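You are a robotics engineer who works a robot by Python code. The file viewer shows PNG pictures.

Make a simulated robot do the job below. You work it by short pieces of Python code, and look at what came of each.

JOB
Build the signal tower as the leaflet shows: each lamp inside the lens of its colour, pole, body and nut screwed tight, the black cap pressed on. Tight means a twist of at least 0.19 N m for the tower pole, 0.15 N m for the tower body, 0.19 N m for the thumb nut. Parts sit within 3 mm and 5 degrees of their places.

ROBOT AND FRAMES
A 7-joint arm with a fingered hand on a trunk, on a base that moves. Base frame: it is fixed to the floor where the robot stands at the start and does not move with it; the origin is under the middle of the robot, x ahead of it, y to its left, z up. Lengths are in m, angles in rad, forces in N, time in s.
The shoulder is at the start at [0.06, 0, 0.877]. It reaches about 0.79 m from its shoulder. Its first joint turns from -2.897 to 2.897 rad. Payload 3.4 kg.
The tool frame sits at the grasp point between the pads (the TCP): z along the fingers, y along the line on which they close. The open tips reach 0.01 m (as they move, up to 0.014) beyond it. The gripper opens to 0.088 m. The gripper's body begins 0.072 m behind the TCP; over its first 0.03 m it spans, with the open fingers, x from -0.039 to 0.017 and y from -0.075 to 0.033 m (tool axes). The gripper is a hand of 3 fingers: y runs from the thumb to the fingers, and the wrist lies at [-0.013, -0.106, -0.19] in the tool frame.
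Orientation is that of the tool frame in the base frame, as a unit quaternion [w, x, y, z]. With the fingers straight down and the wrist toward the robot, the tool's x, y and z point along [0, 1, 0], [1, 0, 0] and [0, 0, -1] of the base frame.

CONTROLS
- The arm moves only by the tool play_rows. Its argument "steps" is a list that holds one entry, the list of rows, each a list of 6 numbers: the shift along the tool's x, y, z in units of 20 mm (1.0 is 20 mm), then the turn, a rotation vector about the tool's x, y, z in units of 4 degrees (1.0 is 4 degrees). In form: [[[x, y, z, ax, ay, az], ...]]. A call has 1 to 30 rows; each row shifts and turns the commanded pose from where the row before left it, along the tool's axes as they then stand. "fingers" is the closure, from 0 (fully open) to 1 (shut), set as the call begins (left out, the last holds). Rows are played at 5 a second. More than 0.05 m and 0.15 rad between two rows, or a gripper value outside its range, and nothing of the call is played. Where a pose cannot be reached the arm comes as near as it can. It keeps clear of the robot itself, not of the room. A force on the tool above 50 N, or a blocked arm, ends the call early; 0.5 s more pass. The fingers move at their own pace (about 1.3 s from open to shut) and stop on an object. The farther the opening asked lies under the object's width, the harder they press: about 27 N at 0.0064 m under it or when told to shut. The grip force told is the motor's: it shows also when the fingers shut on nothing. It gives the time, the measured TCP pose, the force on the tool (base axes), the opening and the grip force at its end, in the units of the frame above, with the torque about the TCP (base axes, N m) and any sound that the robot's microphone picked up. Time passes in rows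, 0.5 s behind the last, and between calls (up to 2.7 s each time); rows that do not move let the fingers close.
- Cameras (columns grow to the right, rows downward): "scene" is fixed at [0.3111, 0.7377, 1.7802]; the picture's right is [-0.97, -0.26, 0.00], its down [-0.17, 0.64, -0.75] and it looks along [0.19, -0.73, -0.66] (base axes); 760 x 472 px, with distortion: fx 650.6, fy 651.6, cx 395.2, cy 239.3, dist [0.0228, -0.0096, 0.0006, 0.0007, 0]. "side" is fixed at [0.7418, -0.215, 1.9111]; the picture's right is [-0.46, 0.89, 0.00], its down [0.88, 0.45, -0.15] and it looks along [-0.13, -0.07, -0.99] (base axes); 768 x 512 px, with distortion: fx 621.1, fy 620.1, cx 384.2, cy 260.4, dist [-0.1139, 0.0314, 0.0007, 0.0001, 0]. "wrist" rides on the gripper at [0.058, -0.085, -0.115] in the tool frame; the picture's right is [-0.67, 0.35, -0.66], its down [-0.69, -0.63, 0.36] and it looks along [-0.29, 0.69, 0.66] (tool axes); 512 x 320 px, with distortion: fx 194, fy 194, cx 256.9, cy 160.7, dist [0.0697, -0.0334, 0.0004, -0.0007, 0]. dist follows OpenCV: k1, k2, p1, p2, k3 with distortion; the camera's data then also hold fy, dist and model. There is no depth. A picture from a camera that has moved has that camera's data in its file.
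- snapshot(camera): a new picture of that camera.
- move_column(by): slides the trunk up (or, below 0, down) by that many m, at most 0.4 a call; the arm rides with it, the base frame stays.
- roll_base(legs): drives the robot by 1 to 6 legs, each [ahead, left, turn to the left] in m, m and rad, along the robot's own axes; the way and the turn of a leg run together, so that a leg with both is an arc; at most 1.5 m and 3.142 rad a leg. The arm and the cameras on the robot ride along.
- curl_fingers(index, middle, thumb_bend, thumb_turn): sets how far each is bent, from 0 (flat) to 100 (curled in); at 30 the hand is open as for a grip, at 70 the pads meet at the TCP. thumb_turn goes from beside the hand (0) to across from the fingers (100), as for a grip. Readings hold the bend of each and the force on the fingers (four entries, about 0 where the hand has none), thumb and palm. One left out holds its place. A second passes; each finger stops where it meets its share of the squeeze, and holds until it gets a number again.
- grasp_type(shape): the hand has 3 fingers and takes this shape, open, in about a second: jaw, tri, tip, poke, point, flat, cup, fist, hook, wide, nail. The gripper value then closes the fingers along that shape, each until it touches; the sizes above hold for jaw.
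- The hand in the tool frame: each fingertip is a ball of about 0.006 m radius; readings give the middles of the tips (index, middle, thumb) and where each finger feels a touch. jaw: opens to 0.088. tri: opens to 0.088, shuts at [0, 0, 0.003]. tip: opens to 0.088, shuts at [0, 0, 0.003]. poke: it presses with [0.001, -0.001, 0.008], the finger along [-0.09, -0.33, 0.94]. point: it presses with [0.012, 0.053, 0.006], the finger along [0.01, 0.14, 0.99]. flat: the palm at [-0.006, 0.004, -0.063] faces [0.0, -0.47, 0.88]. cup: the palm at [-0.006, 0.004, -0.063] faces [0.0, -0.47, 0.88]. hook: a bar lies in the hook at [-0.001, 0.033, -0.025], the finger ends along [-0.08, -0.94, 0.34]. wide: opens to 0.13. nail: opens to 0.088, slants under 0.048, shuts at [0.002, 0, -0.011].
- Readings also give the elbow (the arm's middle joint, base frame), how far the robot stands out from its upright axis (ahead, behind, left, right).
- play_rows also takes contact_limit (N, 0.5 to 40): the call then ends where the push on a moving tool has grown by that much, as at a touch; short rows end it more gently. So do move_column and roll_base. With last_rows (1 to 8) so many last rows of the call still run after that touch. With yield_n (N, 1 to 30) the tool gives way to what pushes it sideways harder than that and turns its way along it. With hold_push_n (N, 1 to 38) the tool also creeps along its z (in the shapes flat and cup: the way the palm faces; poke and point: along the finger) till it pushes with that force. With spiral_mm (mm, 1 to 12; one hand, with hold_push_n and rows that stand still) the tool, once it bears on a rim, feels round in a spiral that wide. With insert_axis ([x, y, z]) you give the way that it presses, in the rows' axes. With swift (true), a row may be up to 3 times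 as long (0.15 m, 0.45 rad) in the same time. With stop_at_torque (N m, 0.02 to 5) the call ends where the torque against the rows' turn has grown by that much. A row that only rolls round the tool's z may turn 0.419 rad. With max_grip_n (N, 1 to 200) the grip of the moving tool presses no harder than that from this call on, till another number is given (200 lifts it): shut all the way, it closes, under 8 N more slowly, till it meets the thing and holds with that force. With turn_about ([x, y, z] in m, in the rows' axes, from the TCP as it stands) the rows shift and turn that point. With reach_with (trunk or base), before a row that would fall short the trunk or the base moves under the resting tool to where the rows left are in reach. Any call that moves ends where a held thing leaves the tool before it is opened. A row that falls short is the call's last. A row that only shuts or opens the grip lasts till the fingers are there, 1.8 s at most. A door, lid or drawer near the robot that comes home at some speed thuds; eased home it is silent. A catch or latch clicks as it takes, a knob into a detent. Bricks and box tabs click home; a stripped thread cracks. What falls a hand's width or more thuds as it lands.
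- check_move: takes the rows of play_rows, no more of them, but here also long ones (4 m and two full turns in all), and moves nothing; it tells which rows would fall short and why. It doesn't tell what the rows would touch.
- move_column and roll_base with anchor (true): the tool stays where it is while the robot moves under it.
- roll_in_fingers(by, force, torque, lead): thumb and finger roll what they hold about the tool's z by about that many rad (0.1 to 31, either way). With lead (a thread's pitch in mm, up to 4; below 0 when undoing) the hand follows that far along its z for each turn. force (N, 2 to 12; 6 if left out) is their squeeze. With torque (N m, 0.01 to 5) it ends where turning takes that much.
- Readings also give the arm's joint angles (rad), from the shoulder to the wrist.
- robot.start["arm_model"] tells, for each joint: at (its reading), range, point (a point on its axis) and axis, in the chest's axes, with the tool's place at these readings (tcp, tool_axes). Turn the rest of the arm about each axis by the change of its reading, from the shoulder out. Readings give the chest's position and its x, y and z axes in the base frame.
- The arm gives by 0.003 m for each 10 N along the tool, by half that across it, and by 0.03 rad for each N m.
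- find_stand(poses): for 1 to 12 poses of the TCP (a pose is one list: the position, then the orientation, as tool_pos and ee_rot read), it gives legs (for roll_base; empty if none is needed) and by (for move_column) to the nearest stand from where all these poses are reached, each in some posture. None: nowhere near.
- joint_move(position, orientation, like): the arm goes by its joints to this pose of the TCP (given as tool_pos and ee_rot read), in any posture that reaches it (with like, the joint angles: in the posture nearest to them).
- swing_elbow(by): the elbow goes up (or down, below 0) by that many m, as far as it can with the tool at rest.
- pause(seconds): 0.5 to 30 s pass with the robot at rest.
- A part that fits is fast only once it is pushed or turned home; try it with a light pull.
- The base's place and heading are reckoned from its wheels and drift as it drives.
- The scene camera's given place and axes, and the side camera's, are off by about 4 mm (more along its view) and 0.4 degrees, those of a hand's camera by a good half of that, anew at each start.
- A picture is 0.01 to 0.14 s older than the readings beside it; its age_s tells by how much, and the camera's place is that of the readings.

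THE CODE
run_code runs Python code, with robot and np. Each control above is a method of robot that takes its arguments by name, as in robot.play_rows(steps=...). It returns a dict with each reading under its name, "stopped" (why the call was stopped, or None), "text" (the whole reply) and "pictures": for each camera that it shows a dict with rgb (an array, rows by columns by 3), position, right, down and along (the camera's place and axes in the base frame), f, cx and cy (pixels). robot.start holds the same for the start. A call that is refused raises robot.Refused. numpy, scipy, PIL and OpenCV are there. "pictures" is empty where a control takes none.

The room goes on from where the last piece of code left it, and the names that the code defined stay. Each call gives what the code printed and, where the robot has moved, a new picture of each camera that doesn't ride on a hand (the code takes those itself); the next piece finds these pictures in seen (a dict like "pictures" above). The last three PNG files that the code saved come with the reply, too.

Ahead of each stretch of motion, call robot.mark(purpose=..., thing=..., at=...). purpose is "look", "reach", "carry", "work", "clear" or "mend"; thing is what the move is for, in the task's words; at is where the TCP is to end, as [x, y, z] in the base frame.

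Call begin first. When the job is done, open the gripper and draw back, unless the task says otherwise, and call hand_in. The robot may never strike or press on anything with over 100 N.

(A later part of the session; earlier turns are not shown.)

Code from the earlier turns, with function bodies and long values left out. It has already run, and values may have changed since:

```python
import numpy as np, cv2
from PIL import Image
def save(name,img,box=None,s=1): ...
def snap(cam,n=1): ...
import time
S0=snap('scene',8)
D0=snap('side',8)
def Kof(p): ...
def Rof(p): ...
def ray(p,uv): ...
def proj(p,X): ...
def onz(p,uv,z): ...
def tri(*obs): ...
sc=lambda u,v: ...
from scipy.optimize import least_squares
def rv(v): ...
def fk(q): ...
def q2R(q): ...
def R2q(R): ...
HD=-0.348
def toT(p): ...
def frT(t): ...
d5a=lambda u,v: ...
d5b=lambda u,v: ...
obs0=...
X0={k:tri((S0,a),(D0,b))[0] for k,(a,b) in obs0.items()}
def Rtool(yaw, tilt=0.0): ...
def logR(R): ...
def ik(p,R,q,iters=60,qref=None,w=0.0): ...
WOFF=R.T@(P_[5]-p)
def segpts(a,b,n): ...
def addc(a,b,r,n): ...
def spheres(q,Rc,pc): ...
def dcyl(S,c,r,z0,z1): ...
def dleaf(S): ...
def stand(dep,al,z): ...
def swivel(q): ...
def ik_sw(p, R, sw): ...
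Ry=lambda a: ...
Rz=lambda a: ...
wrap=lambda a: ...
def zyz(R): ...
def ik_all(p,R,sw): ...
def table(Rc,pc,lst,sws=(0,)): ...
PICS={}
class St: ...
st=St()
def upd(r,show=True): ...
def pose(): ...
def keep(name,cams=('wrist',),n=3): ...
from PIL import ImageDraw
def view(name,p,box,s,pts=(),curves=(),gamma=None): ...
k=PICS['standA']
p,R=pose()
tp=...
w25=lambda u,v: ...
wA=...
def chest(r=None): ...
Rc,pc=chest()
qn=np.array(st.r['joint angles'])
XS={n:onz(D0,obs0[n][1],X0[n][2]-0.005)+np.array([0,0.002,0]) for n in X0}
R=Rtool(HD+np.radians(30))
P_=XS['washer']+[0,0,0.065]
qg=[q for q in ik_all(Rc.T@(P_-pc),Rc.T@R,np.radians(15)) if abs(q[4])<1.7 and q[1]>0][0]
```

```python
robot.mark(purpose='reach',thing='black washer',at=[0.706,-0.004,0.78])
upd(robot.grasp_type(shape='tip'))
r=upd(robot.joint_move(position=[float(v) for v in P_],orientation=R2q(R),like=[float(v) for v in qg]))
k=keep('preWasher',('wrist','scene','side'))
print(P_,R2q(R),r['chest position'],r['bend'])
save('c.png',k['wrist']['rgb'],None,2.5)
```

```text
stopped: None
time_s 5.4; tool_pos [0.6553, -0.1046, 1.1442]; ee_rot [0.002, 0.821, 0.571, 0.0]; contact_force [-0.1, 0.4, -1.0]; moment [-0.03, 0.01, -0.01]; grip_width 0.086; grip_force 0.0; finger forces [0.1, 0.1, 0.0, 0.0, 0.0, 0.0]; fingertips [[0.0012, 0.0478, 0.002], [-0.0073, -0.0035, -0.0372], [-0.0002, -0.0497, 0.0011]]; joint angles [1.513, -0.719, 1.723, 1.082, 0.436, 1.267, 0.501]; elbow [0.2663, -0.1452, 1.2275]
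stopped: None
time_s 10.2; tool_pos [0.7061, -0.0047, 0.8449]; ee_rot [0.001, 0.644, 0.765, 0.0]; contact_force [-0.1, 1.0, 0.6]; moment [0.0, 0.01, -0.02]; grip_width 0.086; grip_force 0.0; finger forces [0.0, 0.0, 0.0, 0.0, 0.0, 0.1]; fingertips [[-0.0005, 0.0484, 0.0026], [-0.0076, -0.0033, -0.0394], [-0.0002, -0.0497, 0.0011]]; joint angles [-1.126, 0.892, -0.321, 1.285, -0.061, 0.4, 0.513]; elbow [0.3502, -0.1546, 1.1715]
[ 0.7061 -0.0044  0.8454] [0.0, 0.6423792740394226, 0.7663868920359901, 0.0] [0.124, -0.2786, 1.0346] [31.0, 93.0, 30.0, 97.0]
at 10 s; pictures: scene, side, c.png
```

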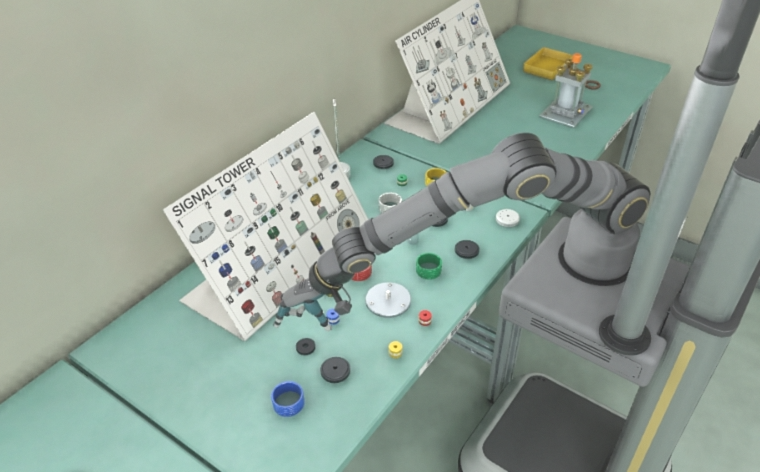

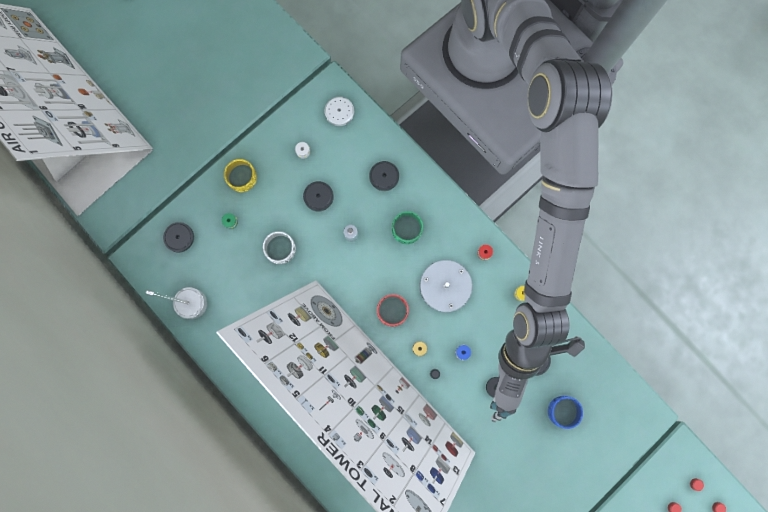

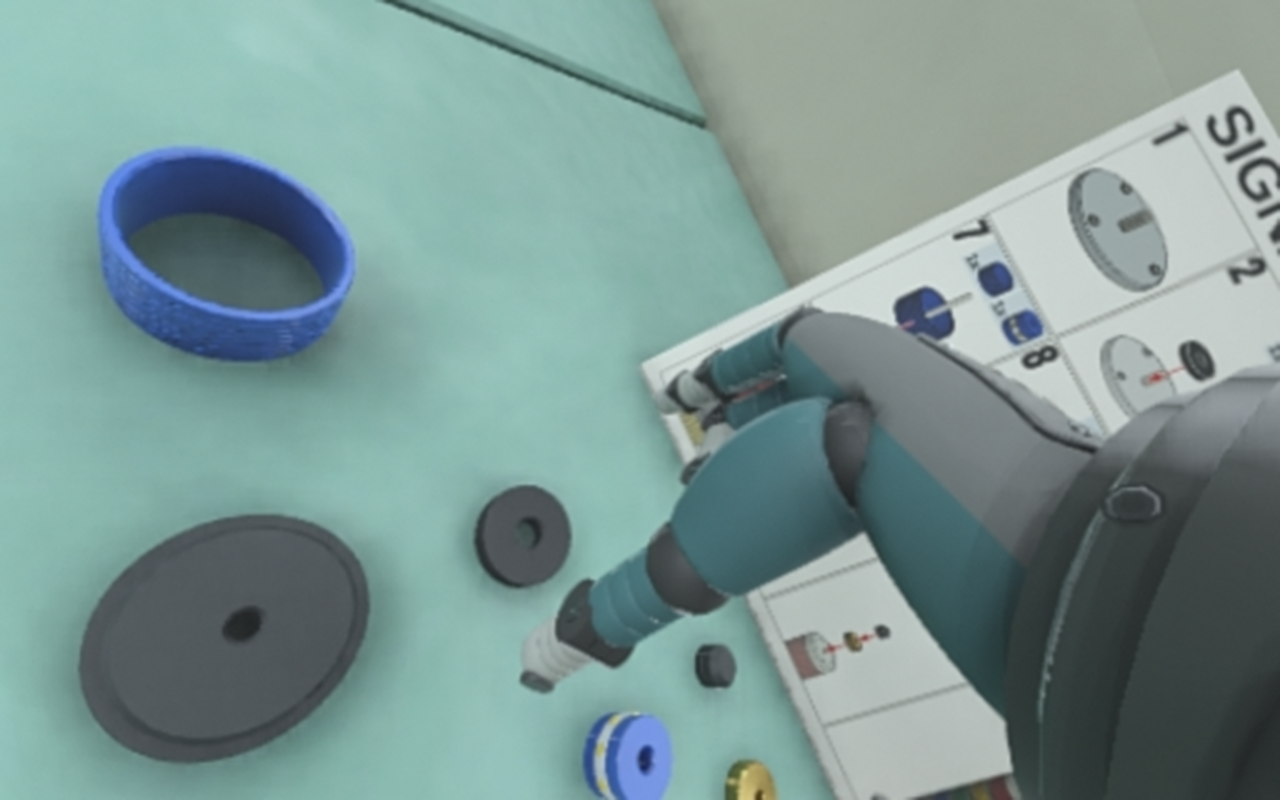

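```python
w=PICS['preWasher']['wrist']
view('a.png',w,(20,190,170,320),9,gamma=0.7); view('b.png',w,(175,180,325,320),9,gamma=0.7); view('c.png',w,(25,45,155,160),9,gamma=0.7)
p,R=pose(); print(R.T@(w['position']-p), Rof(w)@R)
```

```text
[ 0.0591 -0.0849 -0.1154] [[-0.6684  0.3522 -0.6551]
 [-0.6876 -0.6285  0.3637]
 [-0.2837  0.6935  0.6622]]
at 10 s; pictures: a.png, b.png, c.png
```

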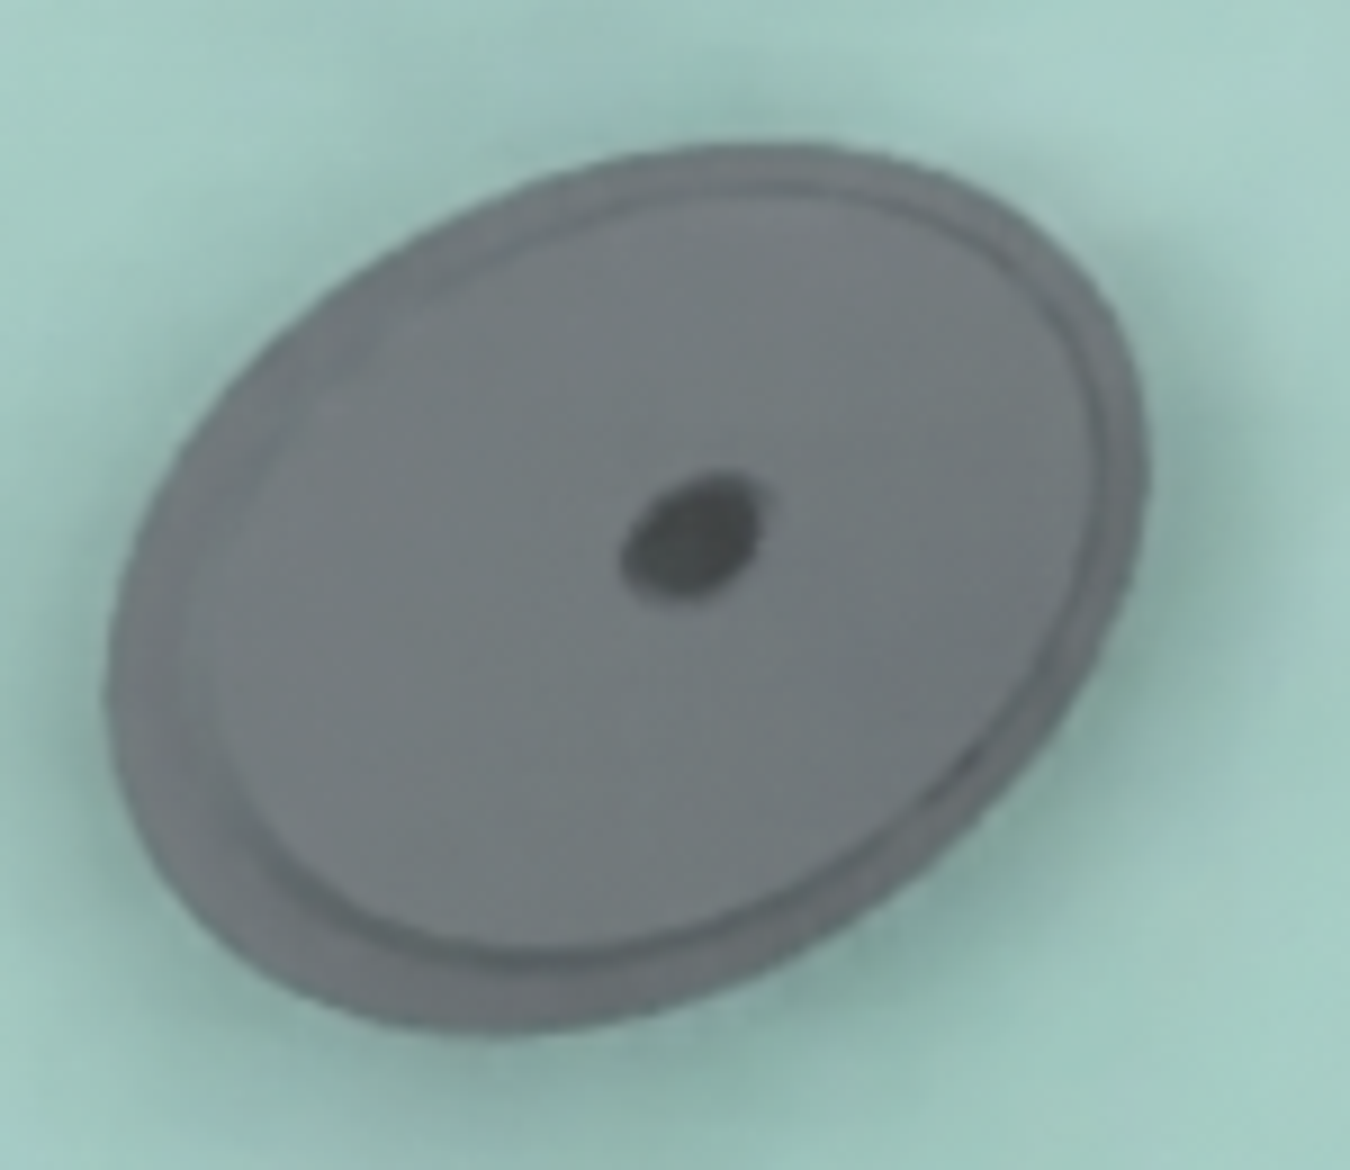

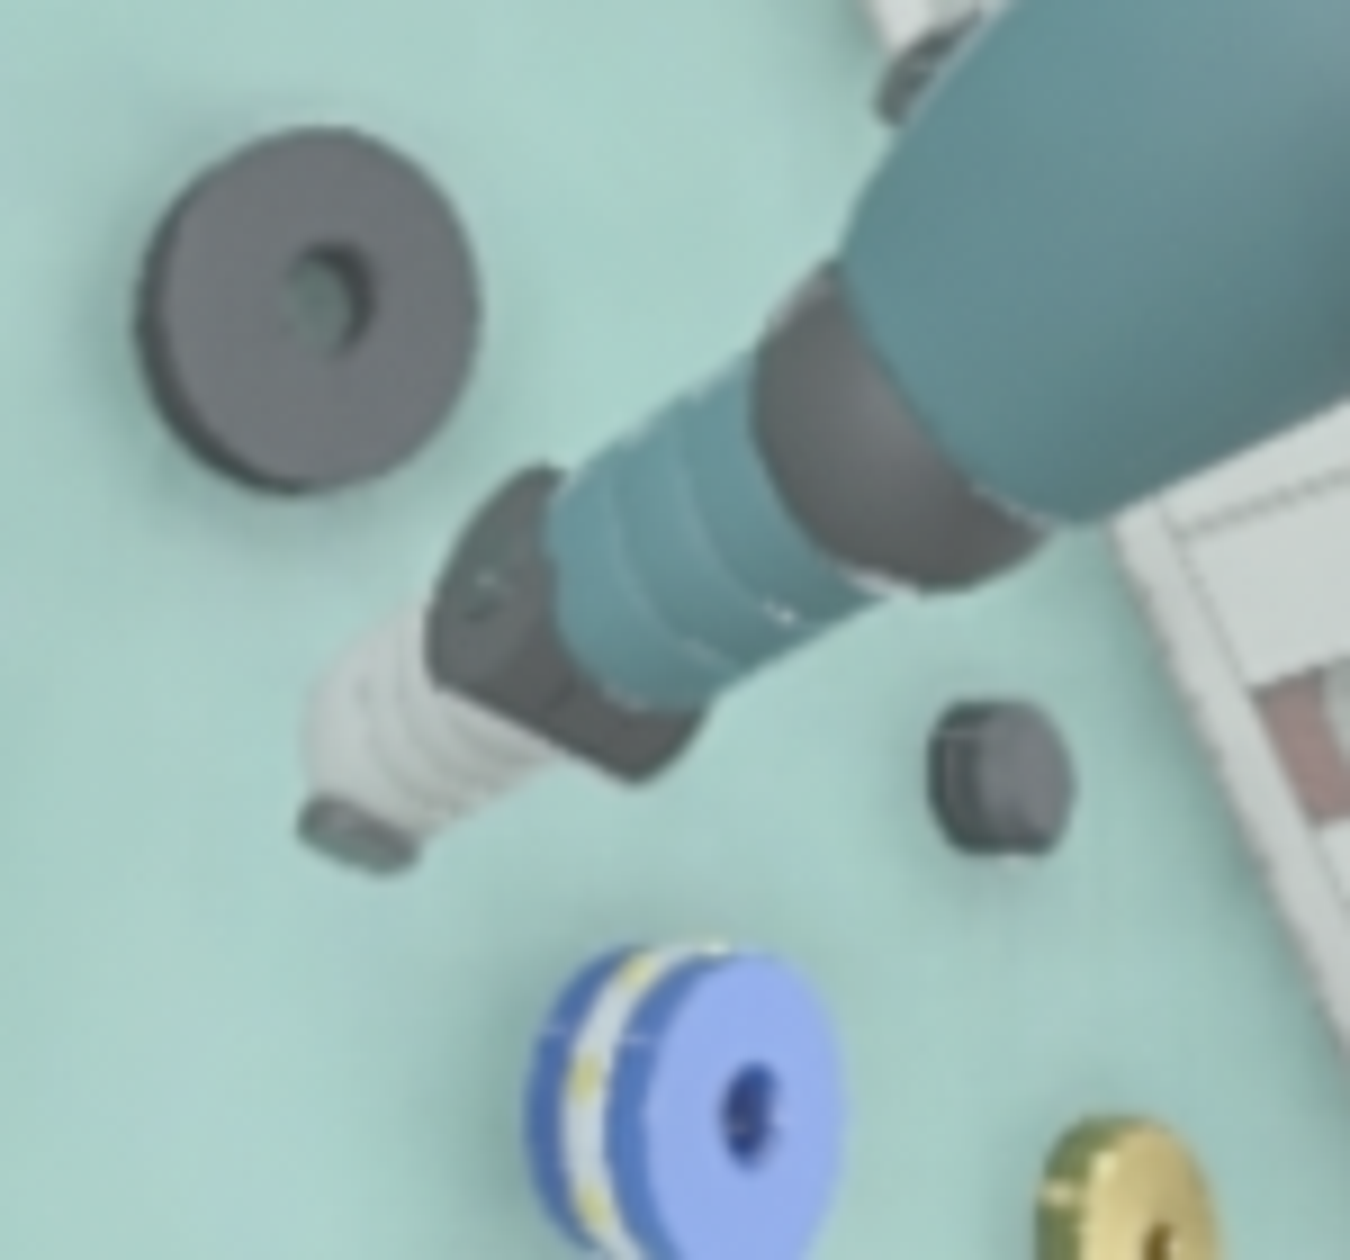

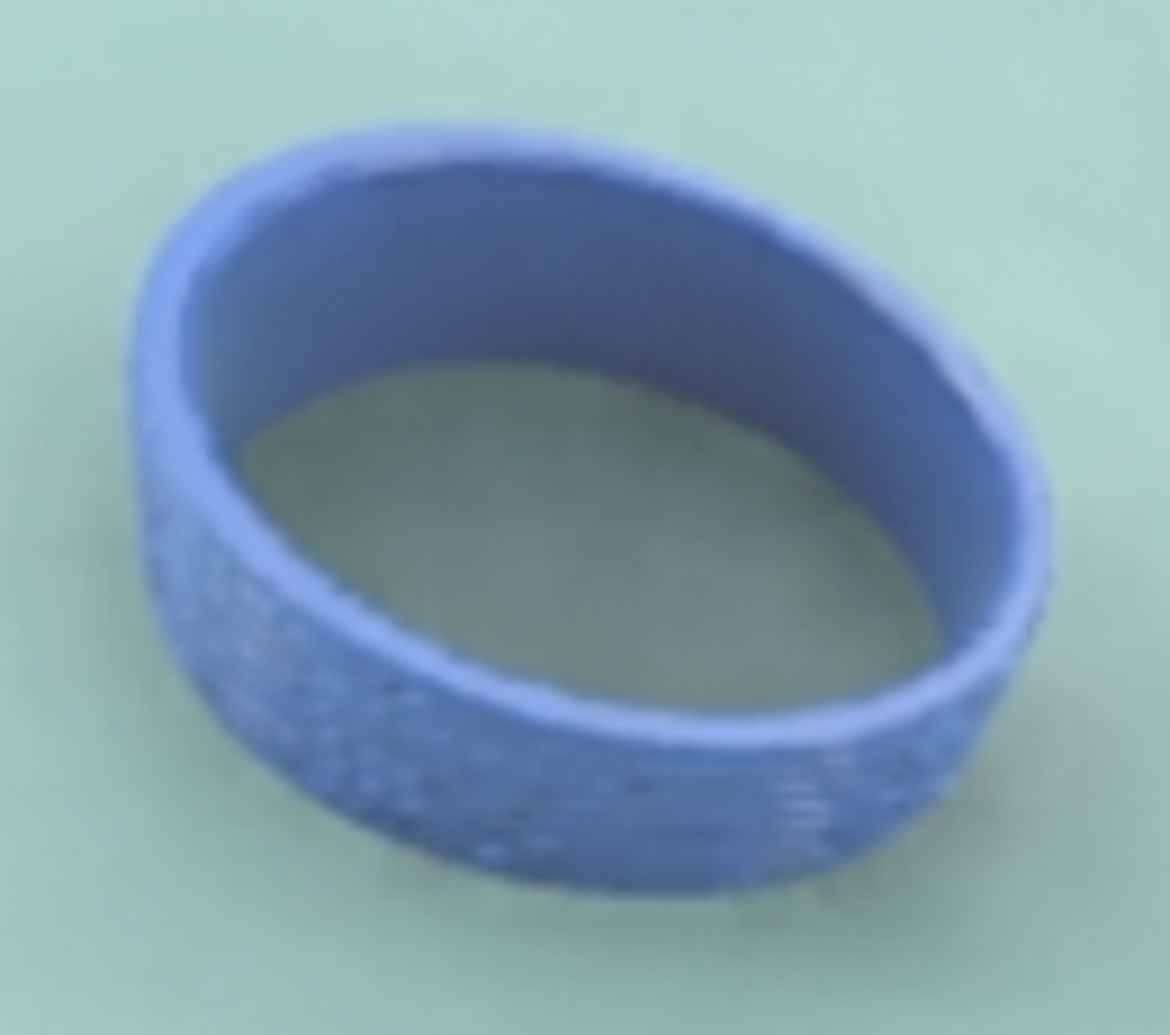

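```python
from scipy.ndimage import map_coordinates, gaussian_filter
# dimensions (m), refined by the fits
PR={'zt':0.773,'wa_r':0.019,'wa_h':0.008,'wa_i':0.006,'di_r':0.028,'di_s':0.024,'di_0':0.003,'di_1':0.009,'di_h':0.012,'di_i':0.0038,
    'la_r':0.0135,'la_h':0.019,'la_i':0.0038,'le_r':0.028,'le_i':0.025,'le_h':0.028,'nu_r':0.013,'nu_h':0.008,'nu_i':0.0035,'ca_r':0.009,'ca_h':0.011,
    'ba_r':0.047,'ba_h':0.006,'st_r':0.005,'st_h':0.027,'po_r':0.012,'po_h':0.033,'ps_r':0.005,'ps_h':0.042,'co_r':0.028,'co_h':0.012,
    'bo_r':0.028,'bo_h':0.022,'bo_s':0.024,'bo_t':0.025,'ro_r':0.003,'ro_h':0.222}
def cyls(kind,P):
    # (r_in, r_out, z0, z1)
    if kind=='washer': return [(P['wa_i'],P['wa_r'],0,P['wa_h'])]
    if kind=='disc': return [(0,P['di_r'],P['di_0'],P['di_1']),(P['di_i'],P['di_s'],0,P['di_h'])]
    if kind=='cover': return [(0,P['co_r'],P['di_0'],P['co_h']),(P['di_i'],P['di_s'],0,P['co_h'])]
    if kind=='lamp': return [(P['la_i'],P['la_r'],0,P['la_h'])]
    if kind=='lens': return [(P['le_i'],P['le_r'],0,P['le_h'])]
    if kind=='nut': return [(P['nu_i'],P['nu_r'],0,P['nu_h'])]
    if kind=='cap': return [(0,P['ca_r'],0,P['ca_h'])]
    if kind=='stud': return [(0,P['ba_r'],0,P['ba_h']),(0,P['st_r'],0,P['st_h'])]
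    if kind=='pole': return [(0,P['po_r'],0,P['po_h']),(0,P['ps_r'],0,P['ps_h'])]
    if kind=='rod': return [(0,P['bo_r'],0,P['bo_h']),(0,P['bo_s'],0,P['bo_t']),(0,P['ro_r'],0,P['ro_h'])]
def kindof(n):
    for k_ in ('washer','disc','cover','lamp','lens','nut','cap','stud','pole','rod'):
        if n.startswith(k_): return k_
# which circles to use: (cyl index, radius col, z col)
CIRC={'washer':[(0,1,2),(0,1,3),(0,0,3)],'disc':[(0,1,2),(0,1,3),(1,0,3)],'cover':[(0,1,2),(0,1,3),(1,0,3)],'lamp':[(0,1,2),(0,1,3),(0,0,3)],
      'lens':[(0,1,2),(0,1,3),(0,0,3),(0,0,2)],'nut':[(0,1,2),(0,1,3),(0,0,3)],'cap':[(0,1,2),(0,1,3)],'stud':[(0,1,2),(0,1,3),(1,1,3)],'pole':[(0,1,2),(0,1,3),(1,1,3)],'rod':[(0,1,2),(0,1,3),(2,1,3)]}
SIDES={'washer':[0],'disc':[],'cover':[],'lamp':[0],'lens':[0],'nut':[0],'cap':[0],'stud':[1],'pole':[0,1],'rod':[0,2]}
def camc(p,dt=(0,0,0),dr=(0,0,0)):
    # camera corrected in its own axes
    R=Rof(p); R2=rv(np.array(dr,float)).T@R; q=dict(p); q['position']=np.array(p['position'])+R.T@np.array(dt); q['right'],q['down'],q['along']=R2; return q
def inside(C,Xl,e=1e-4):
    r=np.hypot(Xl[...,0],Xl[...,1]); z=Xl[...,2]; m=np.zeros(r.shape,bool)
    for ri,ro,z0,z1 in C: m|=((r>ri+e)|(ri==0))&(r<ro-e)&(z>z0+e)&(z<z1-e)
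    return m
def samples(cam,kind,P,c,Rp):
    C=np.array(cyls(kind,P)); o=Rp.T@(cam['position']-c); sc_=cam['f']/np.linalg.norm(o); D=[]
    az=np.arctan2(o[1],o[0]); rho=np.hypot(o[0],o[1])
    for ci,rc,zc in CIRC[kind]:
        r=C[ci,rc]; n=int(np.clip(2*np.pi*r*sc_/1.5,10,90)); ph=np.arange(n)*2*np.pi/n
        if rc==1 and zc==3:
            # near half of a top rim: skip where the side is too thin to resolve
            thin=(C[ci,3]-C[ci,2])*sc_*np.maximum(rho*np.cos(ph-az)-r,0)/np.linalg.norm(o)
            ph=ph[(thin==0)|(thin>3)]
        for f_ in ph: D.append((ci,rc,zc,f_,0.,0))
    for ci in SIDES[kind]:
        r=C[ci,1]
        if rho<r*1.05: continue
        n=int(np.clip((C[ci,3]-C[ci,2])*sc_*rho/np.linalg.norm(o)/1.5,0,40))
        for sg in (-1,1):
            for t_ in (np.arange(n)+0.5)/max(n,1): D.append((ci,1,2,az+sg*np.arccos(r/rho),t_,1))
    D=np.array(D); Xl=locpts(D,C); d=o-Xl; d/=np.linalg.norm(d,axis=1)[:,None]
    ts=np.r_[np.arange(0.0002,0.012,0.0002),np.arange(0.012,0.09,0.001)]
    vis=~inside(C,Xl[:,None]+d[:,None]*ts[None,:,None]).any(1)
    return D[vis]
def locpts(D,C,dphi=0,dz=0):
    ci=D[:,0].astype(int); r=C[ci,D[:,1].astype(int)]; z=C[ci,D[:,2].astype(int)]+D[:,4]*(C[ci,3]-C[ci,2])+dz*D[:,5]; ph=D[:,3]+dphi*(1-D[:,5])
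    return np.c_[r*np.cos(ph),r*np.sin(ph),z]
def measure(cam,kind,P,c,Rp,rng=2.5,mask=None,gmin=5):
    D=samples(cam,kind,P,c,Rp); C=np.array(cyls(kind,P))
    if len(D)==0: return None
    Xw=locpts(D,C)@Rp.T+c
    if ((Xw-cam['position'])@cam['along']).min()<0.02: return None
    uv=proj(cam,Xw); tg=proj(cam,locpts(D,C,1e-3,1e-5)@Rp.T+c)-uv; tg/=np.linalg.norm(tg,axis=1)[:,None]+1e-12; nr=np.c_[-tg[:,1],tg[:,0]]
    Hh,Ww=cam['rgb'].shape[:2]; ok=(uv[:,0]>3)&(uv[:,0]<Ww-4)&(uv[:,1]>3)&(uv[:,1]<Hh-4)&(((Xw-cam['position'])@cam['along'])/np.linalg.norm(Xw-cam['position'],axis=1)>0.5)
    if mask is not None: ok&=~mask[np.clip(uv[:,1].round().astype(int),0,Hh-1),np.clip(uv[:,0].round().astype(int),0,Ww-1)]
    if ok.sum()<6: return None
    D,uv,nr=D[ok],uv[ok],nr[ok]
    s=np.arange(-rng-0.5,rng+0.51,0.125); pp=uv[:,None]+nr[:,None]*s[None,:,None]
    x0,y0=np.maximum(pp.reshape(-1,2).min(0).astype(int)-6,0); x1,y1=pp.reshape(-1,2).max(0).astype(int)+7
    im=cam['rgb'][y0:y1,x0:x1].astype(float)
    pr=np.stack([map_coordinates(gaussian_filter(im[...,ch],0.4),[pp[...,1]-y0,pp[...,0]-x0],order=3,mode='nearest') for ch in range(3)],-1)
    g=np.linalg.norm(pr[:,8:]-pr[:,:-8],axis=2); ss=s[4:-4]
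    loc=np.zeros_like(g,bool); loc[:,1:-1]=(g[:,1:-1]>=g[:,:-2])&(g[:,1:-1]>=g[:,2:])
    sco=np.where(loc,g*np.exp(-0.5*(ss/(rng*0.8))**2),0); j=sco.argmax(1); gi=g[np.arange(len(g)),j]; ok=(sco.max(1)>0)&(gi>gmin)
    j=np.clip(j,1,g.shape[1]-2); I=np.arange(len(g)); den=g[I,j-1]-2*g[I,j]+g[I,j+1]; off=ss[j]+0.125*np.where(np.abs(den)>1e-9,0.5*(g[I,j-1]-g[I,j+1])/np.where(np.abs(den)>1e-9,den,1),0).clip(-1,1)
    if ok.sum()<6: return None
    return dict(D=D[ok],uv=(uv+nr*off[:,None])[ok],nr=nr[ok],w=np.minimum(gi[ok]/25,1))
def fit(P,free,items,prior={},rngs=(4,2.5,1.5,1.2),extra=None,verbose=True):
    # items: list of (camfun(P), kind, posefun(P)->(c,R), mask)
    P=dict(P); P0=dict(P)
    for rng in rngs:
        M=[]
        for cf,kind,pf,mask in items:
            c,Rp=pf(P); M.append(measure(cf(P),kind,P,c,Rp,rng,mask))
        def parts(Q):
            out=[]; cache={}
            for (cf,kind,pf,mask),m in zip(items,M):
                if m is None: out.append(np.zeros(0)); continue
                if id(cf) not in cache: cache[id(cf)]=cf(Q)
                c,Rp=pf(Q); e=((proj(cache[id(cf)],locpts(m['D'],np.array(cyls(kind,Q)))@Rp.T+c)-m['uv'])*m['nr']).sum(1); out.append(e)
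            return out
        Wt=np.concatenate([m['w'] if m else np.zeros(0) for m in M]); fs=0.15*rng+0.15
        def res(x):
            Q=dict(P); Q.update(zip(free,x*1e-3)); e=np.concatenate(parts(Q))
            e=np.sign(e)*fs*np.sqrt(np.log1p((e/fs)**2))*Wt/0.7
            pr_=[(Q[k_]-(v[0] if isinstance(v,tuple) else P0[k_]))/(v[1] if isinstance(v,tuple) else v) for k_,v in prior.items()]
            return np.r_[e,pr_,extra(Q) if extra else []]
        s=least_squares(res,np.array([P[k_] for k_ in free])*1e3,max_nfev=12,diff_step=None)
        P.update(zip(free,s.x*1e-3))
    E=parts(P); sd=np.sqrt(np.diag(np.linalg.pinv(s.jac.T@s.jac)))*1e-3
    fit.sd=dict(zip(free,sd)); fit.M=M; fit.E=E
    if verbose: print('n',[len(e) for e in E],'med px',[round(float(np.median(np.abs(e))),2) if len(e) else None for e in E])
    return P
def outline(cam,kind,P,c,Rp=np.eye(3)):
    return locpts(samples(cam,kind,P,c,Rp),np.array(cyls(kind,P)))@Rp.T+c
# hand mask of the wrist camera (open pinch)
def polymask(polys,s=2.5):
    m=np.zeros((320,512),np.uint8)
    for pl in polys: cv2.fillPoly(m,[np.round(np.array(pl)/s).astype(np.int32)],1)
    return cv2.dilate(m,np.ones((5,5),np.uint8))>0
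MOPEN=polymask([[(515,680),(525,630),(580,575),(645,535),(675,490),(680,440),(645,385),(700,345),(810,303),(930,335),(1100,445),(1170,395),(1280,360),(1280,800),(1005,800),(1000,700),(860,535),(725,600),(690,615),(625,665),(550,695)]])
for n in XS: PR[n+'_x'],PR[n+'_y']=XS[n][:2]
def posef(n): return lambda Q:(np.array([Q[n+'_x'],Q[n+'_y'],Q['zt']]),np.eye(3))
def camf(p,*keys):
    def f(Q):
        dt=sum(np.array([Q.get(k_+'_t%d'%i,0) for i in range(3)]) for k_ in keys); dr=sum(np.array([Q.get(k_+'_r%d'%i,0) for i in range(3)]) for k_ in keys)
        return camc(p,dt,dr)
    return f
cw=camf(PICS['preWasher']['wrist'],'he','pw'); cA=camf(PICS['standA']['wrist'],'he','pa')
names=['washer','disc4','lensB','lampB','cap']
view('a.png',cw(PR),(0,30,330,320),4,curves=[outline(cw(PR),kindof(n),PR,posef(n)(PR)[0]) for n in names+['nut']])
```

```text
at 10 s; pictures: a.png
```

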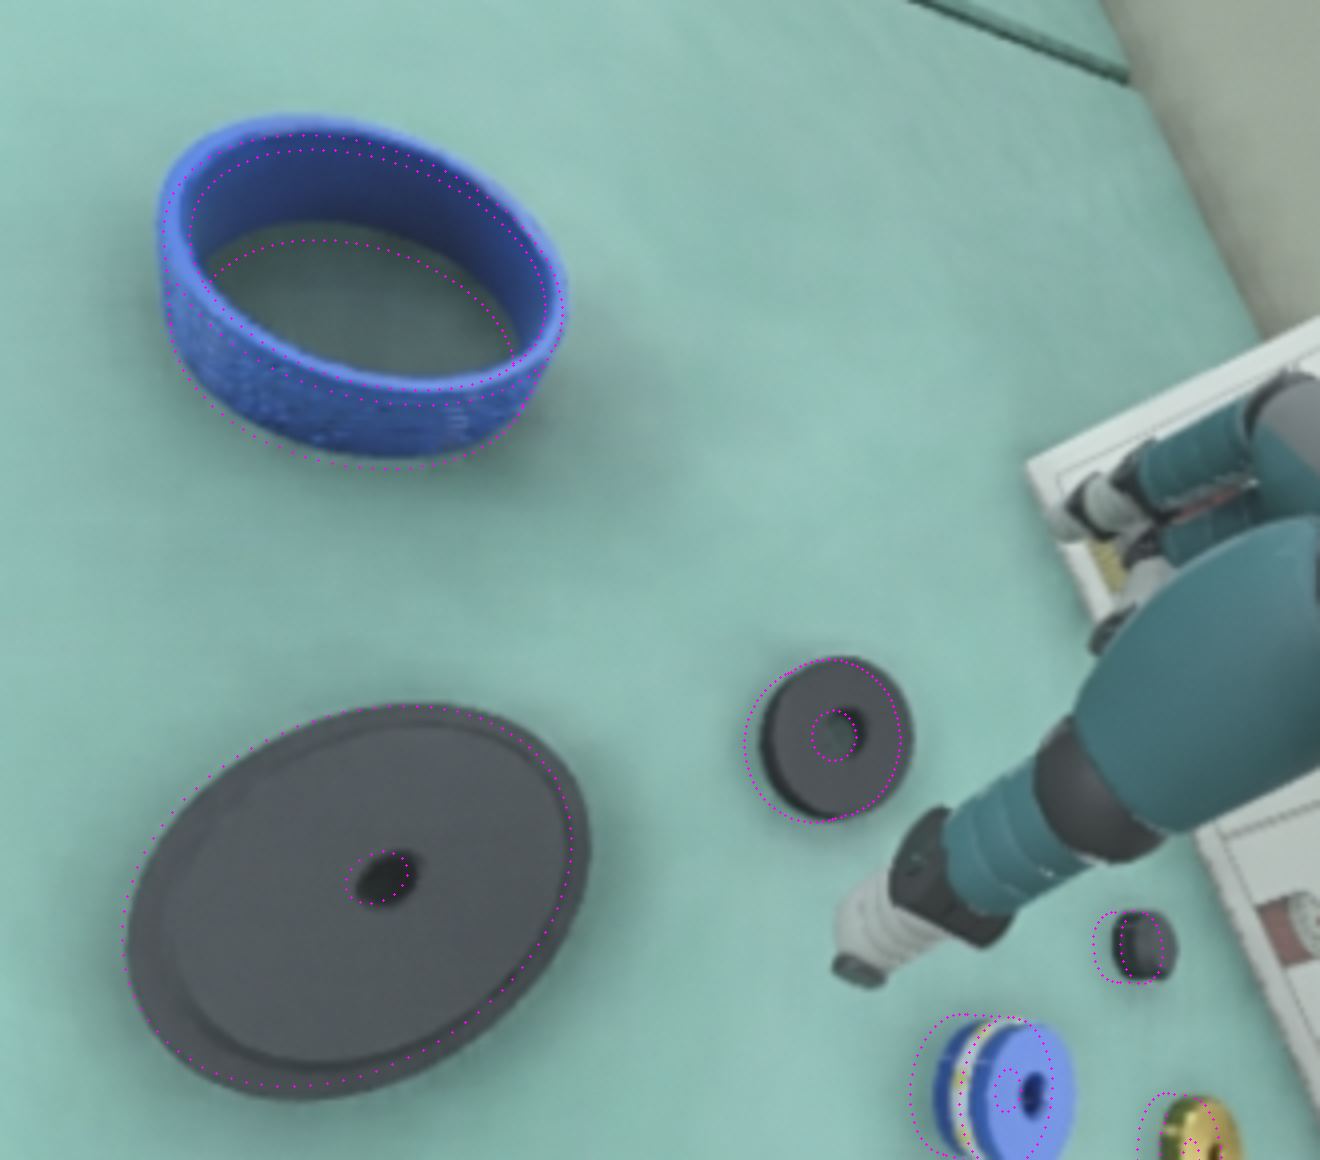

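```python
def addcam(P,prior,key,st_,sr):
    for i in range(3):
        P.setdefault(key+'_t%d'%i,0.); P.setdefault(key+'_r%d'%i,0.); prior[key+'_t%d'%i]=(0.,st_); prior[key+'_r%d'%i]=(0.,sr)
prior={}
for key,a,b in [('he',0.002,0.003),('pw',0.0006,0.0015),('pa',0.0006,0.0015),('side',0.008,0.008),('scene',0.008,0.008)]: addcam(PR,prior,key,a,b)
cD=camf(D0,'side'); cS=camf(S0,'scene')
def toph(n,P): return max(c[3] for c in cyls(kindof(n),P))
z9=lambda box,u,v:(box[0]+u/9-.5,box[1]+v/9-.5)
pobs=[(cS,n,a) for n,(a,b) in obs0.items()]+[(cD,n,b) for n,(a,b) in obs0.items()]+[(cA,n,uv) for n,uv in wA.items() if n!='pole']
pobs+=[(cw,'disc4',z9((20,190),694,538)),(cw,'washer',z9((175,180),328,300)),(cw,'lampB',z9((175,180),750,1114)),(cw,'cap',z9((175,180),1022,775))]
free=list(prior)+['zt']+[n+s for n in XS for s in ('_x','_y')]+['wa_h','di_h','la_h','le_h','nu_h','ca_h','st_h','ps_h','ro_h']
pr2=dict(prior); pr2.update({k_:(PR[k_],0.003) for k_ in ['wa_h','di_h','la_h','le_h','nu_h','ca_h','st_h','ps_h','ro_h']})
def res(x):
    Q=dict(PR); Q.update(zip(free,x*1e-3)); cams={id(c):c(Q) for c in (cS,cD,cA,cw)}
    e=[(proj(cams[id(c)],[Q[n+'_x'],Q[n+'_y'],Q['zt']+toph(n,Q)])[0]-uv)/0.4 for c,n,uv in pobs]
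    return np.r_[np.concatenate(e),[(Q[k_]-v[0])/v[1] for k_,v in pr2.items()]]
s=least_squares(res,np.array([PR[k_] for k_ in free])*1e3,loss='soft_l1'); PR.update(zip(free,s.x*1e-3)); print(s.cost,PR['zt'])
items=[(c,kindof(n),posef(n),None) for c in (cS,cD) for n in XS if n!='rod']
items+=[(cA,kindof(n),posef(n),MOPEN) for n in ['washer','disc4','lampB','nut','cap','stud','lensR','lensW','lampG','disc1','pole','lensY']]
items+=[(cw,kindof(n),posef(n),MOPEN) for n in ['washer','disc4','lensB','lampB','cap','nut']]
dims=[k_ for k_ in PR if len(k_)==4 and k_[2]=='_' and k_[:2] not in ('bo','ro') and k_!='di_s']
pr2=dict(prior); pr2.update({k_:(PR[k_],0.002) for k_ in dims})
free=list(prior)+['zt']+[n+s for n in XS if n!='rod' for s in ('_x','_y')]+dims
t=time.time(); PR=fit(PR,free,items,pr2,rngs=(2.5,1.5,1.2)); print(time.time()-t)
print({k_:(round(PR[k_]*1e3,1),round(fit.sd[k_]*1e3,1)) for k_ in free})
view('a.png',cw(PR),(0,30,330,320),4,curves=[outline(cw(PR),kindof(n),PR,posef(n)(PR)[0]) for n in names+['nut']])
view('b.png',cS(PR),(255,145,535,425),5,curves=[outline(cS(PR),kindof(n),PR,posef(n)(PR)[0]) for n in XS])
```

```text
11.04946966870633 0.7822735646553879
n [54, 44, 47, 61, 59, 62, 54, 56, 36, 53, 52, 72, 107, 23, 54, 129, 120, 134, 140, 148, 71, 44, 45, 67, 74, 73, 39, 42, 40, 39, 55, 74, 101, 22, 41, 147, 159, 132, 147, 147, 42, 51, 34, 30, 14, 67, 85, 81, 31, 40, 37, 62, 98, 99, 262, 66, 40, 21] med px [0.13, 0.15, 0.11, 0.1, 0.08, 0.09, 0.14, 0.17, 0.14, 0.11, 0.09, 0.1, 0.24, 0.05, 0.31, 0.31, 0.23, 0.2, 0.19, 0.14, 0.13, 0.2, 0.12, 0.2, 0.11, 0.09, 0.12, 0.13, 0.15, 0.16, 0.12, 0.09, 0.13, 0.06, 0.23, 0.11, 0.14, 0.18, 0.27, 0.19, 0.14, 0.07, 0.11, 0.24, 0.11, 0.15, 0.12, 0.3, 0.33, 0.13, 0.28, 0.33, 0.08, 0.09, 0.25, 0.17, 0.14, 0.12]
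43.68158769607544
{'he_t0': (np.float64(-0.7), np.float64(1.7)), 'he_r0': (np.float64(1.0), np.float64(2.3)), 'he_t1': (np.float64(0.1), np.float64(1.5)), 'he_r1': (np.float64(2.7), np.float64(1.8)), 'he_t2': (np.float64(-1.4), np.float64(1.6)), 'he_r2': (np.float64(0.3), np.float64(2.0)), 'pw_t0': (np.float64(-0.1), np.float64(0.6)), 'pw_r0': (np.float64(-0.3), np.float64(1.3)), 'pw_t1': (np.float64(0.2), np.float64(0.5)), 'pw_r1': (np.float64(0.4), np.float64(1.3)), 'pw_t2': (np.float64(-0.0), np.float64(0.6)), 'pw_r2': (np.float64(0.0), np.float64(1.2)), 'pa_t0': (np.float64(0.1), np.float64(0.6)), 'pa_r0': (np.float64(0.6), np.float64(1.3)), 'pa_t1': (np.float64(-0.2), np.float64(0.6)), 'pa_r1': (np.float64(0.3), np.float64(1.3)), 'pa_t2': (np.float64(-0.1), np.float64(0.6)), 'pa_r2': (np.float64(0.1), np.float64(1.2)), 'side_t0': (np.float64(-0.9), np.float64(3.3)), 'side_r0': (np.float64(-0.2), np.float64(2.6)), 'side_t1': (np.float64(0.7), np.float64(3.3)), 'side_r1': (np.float64(3.6), np.float64(2.7)), 'side_t2': (np.float64(4.7), np.float64(3.0)), 'side_r2': (np.float64(-4.1), np.float64(2.7)), 'scene_t0': (np.float64(-9.2), np.float64(2.8)), 'scene_r0': (np.float64(-1.3), np.float64(1.1)), 'scene_t1': (np.float64(-0.7), np.float64(2.3)), 'scene_r1': (np.float64(-5.0), np.float64(2.3)), 'scene_t2': (np.float64(4.1), np.float64(3.4)), 'scene_r2': (np.float64(-3.7), np.float64(2.0)), 'zt': (np.float64(781.8), np.float64(2.2)), 'disc1_x': (np.float64(730.5), np.float64(2.4)), 'disc1_y': (np.float64(-646.0), np.float64(2.8)), 'lampG_x': (np.float64(660.6), np.float64(2.2)), 'lampG_y': (np.float64(-574.4), np.float64(2.6)), 'lampW_x': (np.float64(478.7), np.float64(2.2)), 'lampW_y': (np.float64(-520.2), np.float64(2.4)), 'cover_x': (np.float64(378.6), np.float64(2.2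)), 'cover_y': (np.float64(-495.3), np.float64(2.4)), 'disc2_x': (np.float64(542.9), np.float64(2.0)), 'disc2_y': (np.float64(-452.2), np.float64(2.2)), 'disc3_x': (np.float64(452.1), np.float64(1.9)), 'disc3_y': (np.float64(-361.9), np.float64(2.1)), 'lampR_x': (np.float64(495.6), np.float64(1.6)), 'lampR_y': (np.float64(-131.9), np.float64(1.7)), 'lampY_x': (np.float64(531.9), np.float64(1.5)), 'lampY_y': (np.float64(-38.0), np.float64(1.6)), 'nut_x': (np.float64(705.7), np.float64(1.6)), 'nut_y': (np.float64(-158.1), np.float64(1.7)), 'lampB_x': (np.float64(676.4), np.float64(1.5)), 'lampB_y': (np.float64(-87.2), np.float64(1.6)), 'washer_x': (np.float64(704.3), np.float64(1.5)), 'washer_y': (np.float64(-4.6), np.float64(1.6)), 'disc4_x': (np.float64(629.2), np.float64(1.5)), 'disc4_y': (np.float64(34.9), np.float64(1.5)), 'stud_x': (np.float64(582.9), np.float64(1.6)), 'stud_y': (np.float64(-167.4), np.float64(1.7)), 'cap_x': (np.float64(733.4), np.float64(1.6)), 'cap_y': (np.float64(-113.8), np.float64(1.7)), 'pole_x': (np.float64(578.5), np.float64(1.8)), 'pole_y': (np.float64(-364.2), np.float64(2.1)), 'lensW_x': (np.float64(662.0), np.float64(2.0)), 'lensW_y': (np.float64(-468.1), np.float64(2.3)), 'lensY_x': (np.float64(576.0), np.float64(2.3)), 'lensY_y': (np.float64(-598.9), np.float64(2.6)), 'lensG_x': (np.float64(521.6), np.float64(1.7)), 'lensG_y': (np.float64(-278.5), np.float64(1.9)), 'lensR_x': (np.float64(667.7), np.float64(1.7)), 'lensR_y': (np.float64(-233.0), np.float64(1.8)), 'lensB_x': (np.float64(687.9), np.float64(1.5)), 'lensB_y': (np.float64(122.4), np.float64(1.6)), 'wa_r': (np.float64(18.9), np.float64(0.1)), 'wa_h': (np.float64(6.7), np.float64(0.4)), 'wa_i': (np.float64(5.8), np.float64(0.3)), 'di_r': (np.float64(27.9), np.float64(0.1)), 'di_0':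 (np.float64(2.8), np.float64(0.3)), 'di_1': (np.float64(9.6), np.float64(0.4)), 'di_h': (np.float64(12.3), np.float64(0.5)), 'di_i': (np.float64(3.4), np.float64(0.1)), 'la_r': (np.float64(12.9), np.float64(0.1)), 'la_h': (np.float64(19.0), np.float64(0.3)), 'la_i': (np.float64(3.2), np.float64(0.1)), 'le_r': (np.float64(28.0), np.float64(0.1)), 'le_i': (np.float64(24.9), np.float64(0.1)), 'le_h': (np.float64(26.8), np.float64(0.2)), 'nu_r': (np.float64(12.5), np.float64(0.2)), 'nu_h': (np.float64(8.4), np.float64(0.5)), 'nu_i': (np.float64(2.9), np.float64(0.3)), 'ca_r': (np.float64(8.7), np.float64(0.1)), 'ca_h': (np.float64(9.4), np.float64(0.5)), 'ba_r': (np.float64(46.6), np.float64(0.2)), 'ba_h': (np.float64(7.4), np.float64(0.5)), 'st_r': (np.float64(4.4), np.float64(0.4)), 'st_h': (np.float64(27.1), np.float64(0.9)), 'po_r': (np.float64(12.3), np.float64(0.2)), 'po_h': (np.float64(33.9), np.float64(0.9)), 'ps_r': (np.float64(4.9), np.float64(0.4)), 'ps_h': (np.float64(43.6), np.float64(1.1)), 'co_r': (np.float64(27.0), np.float64(0.3)), 'co_h': (np.float64(13.6), np.float64(0.8))}
at 10 s; pictures: a.png, b.png
```

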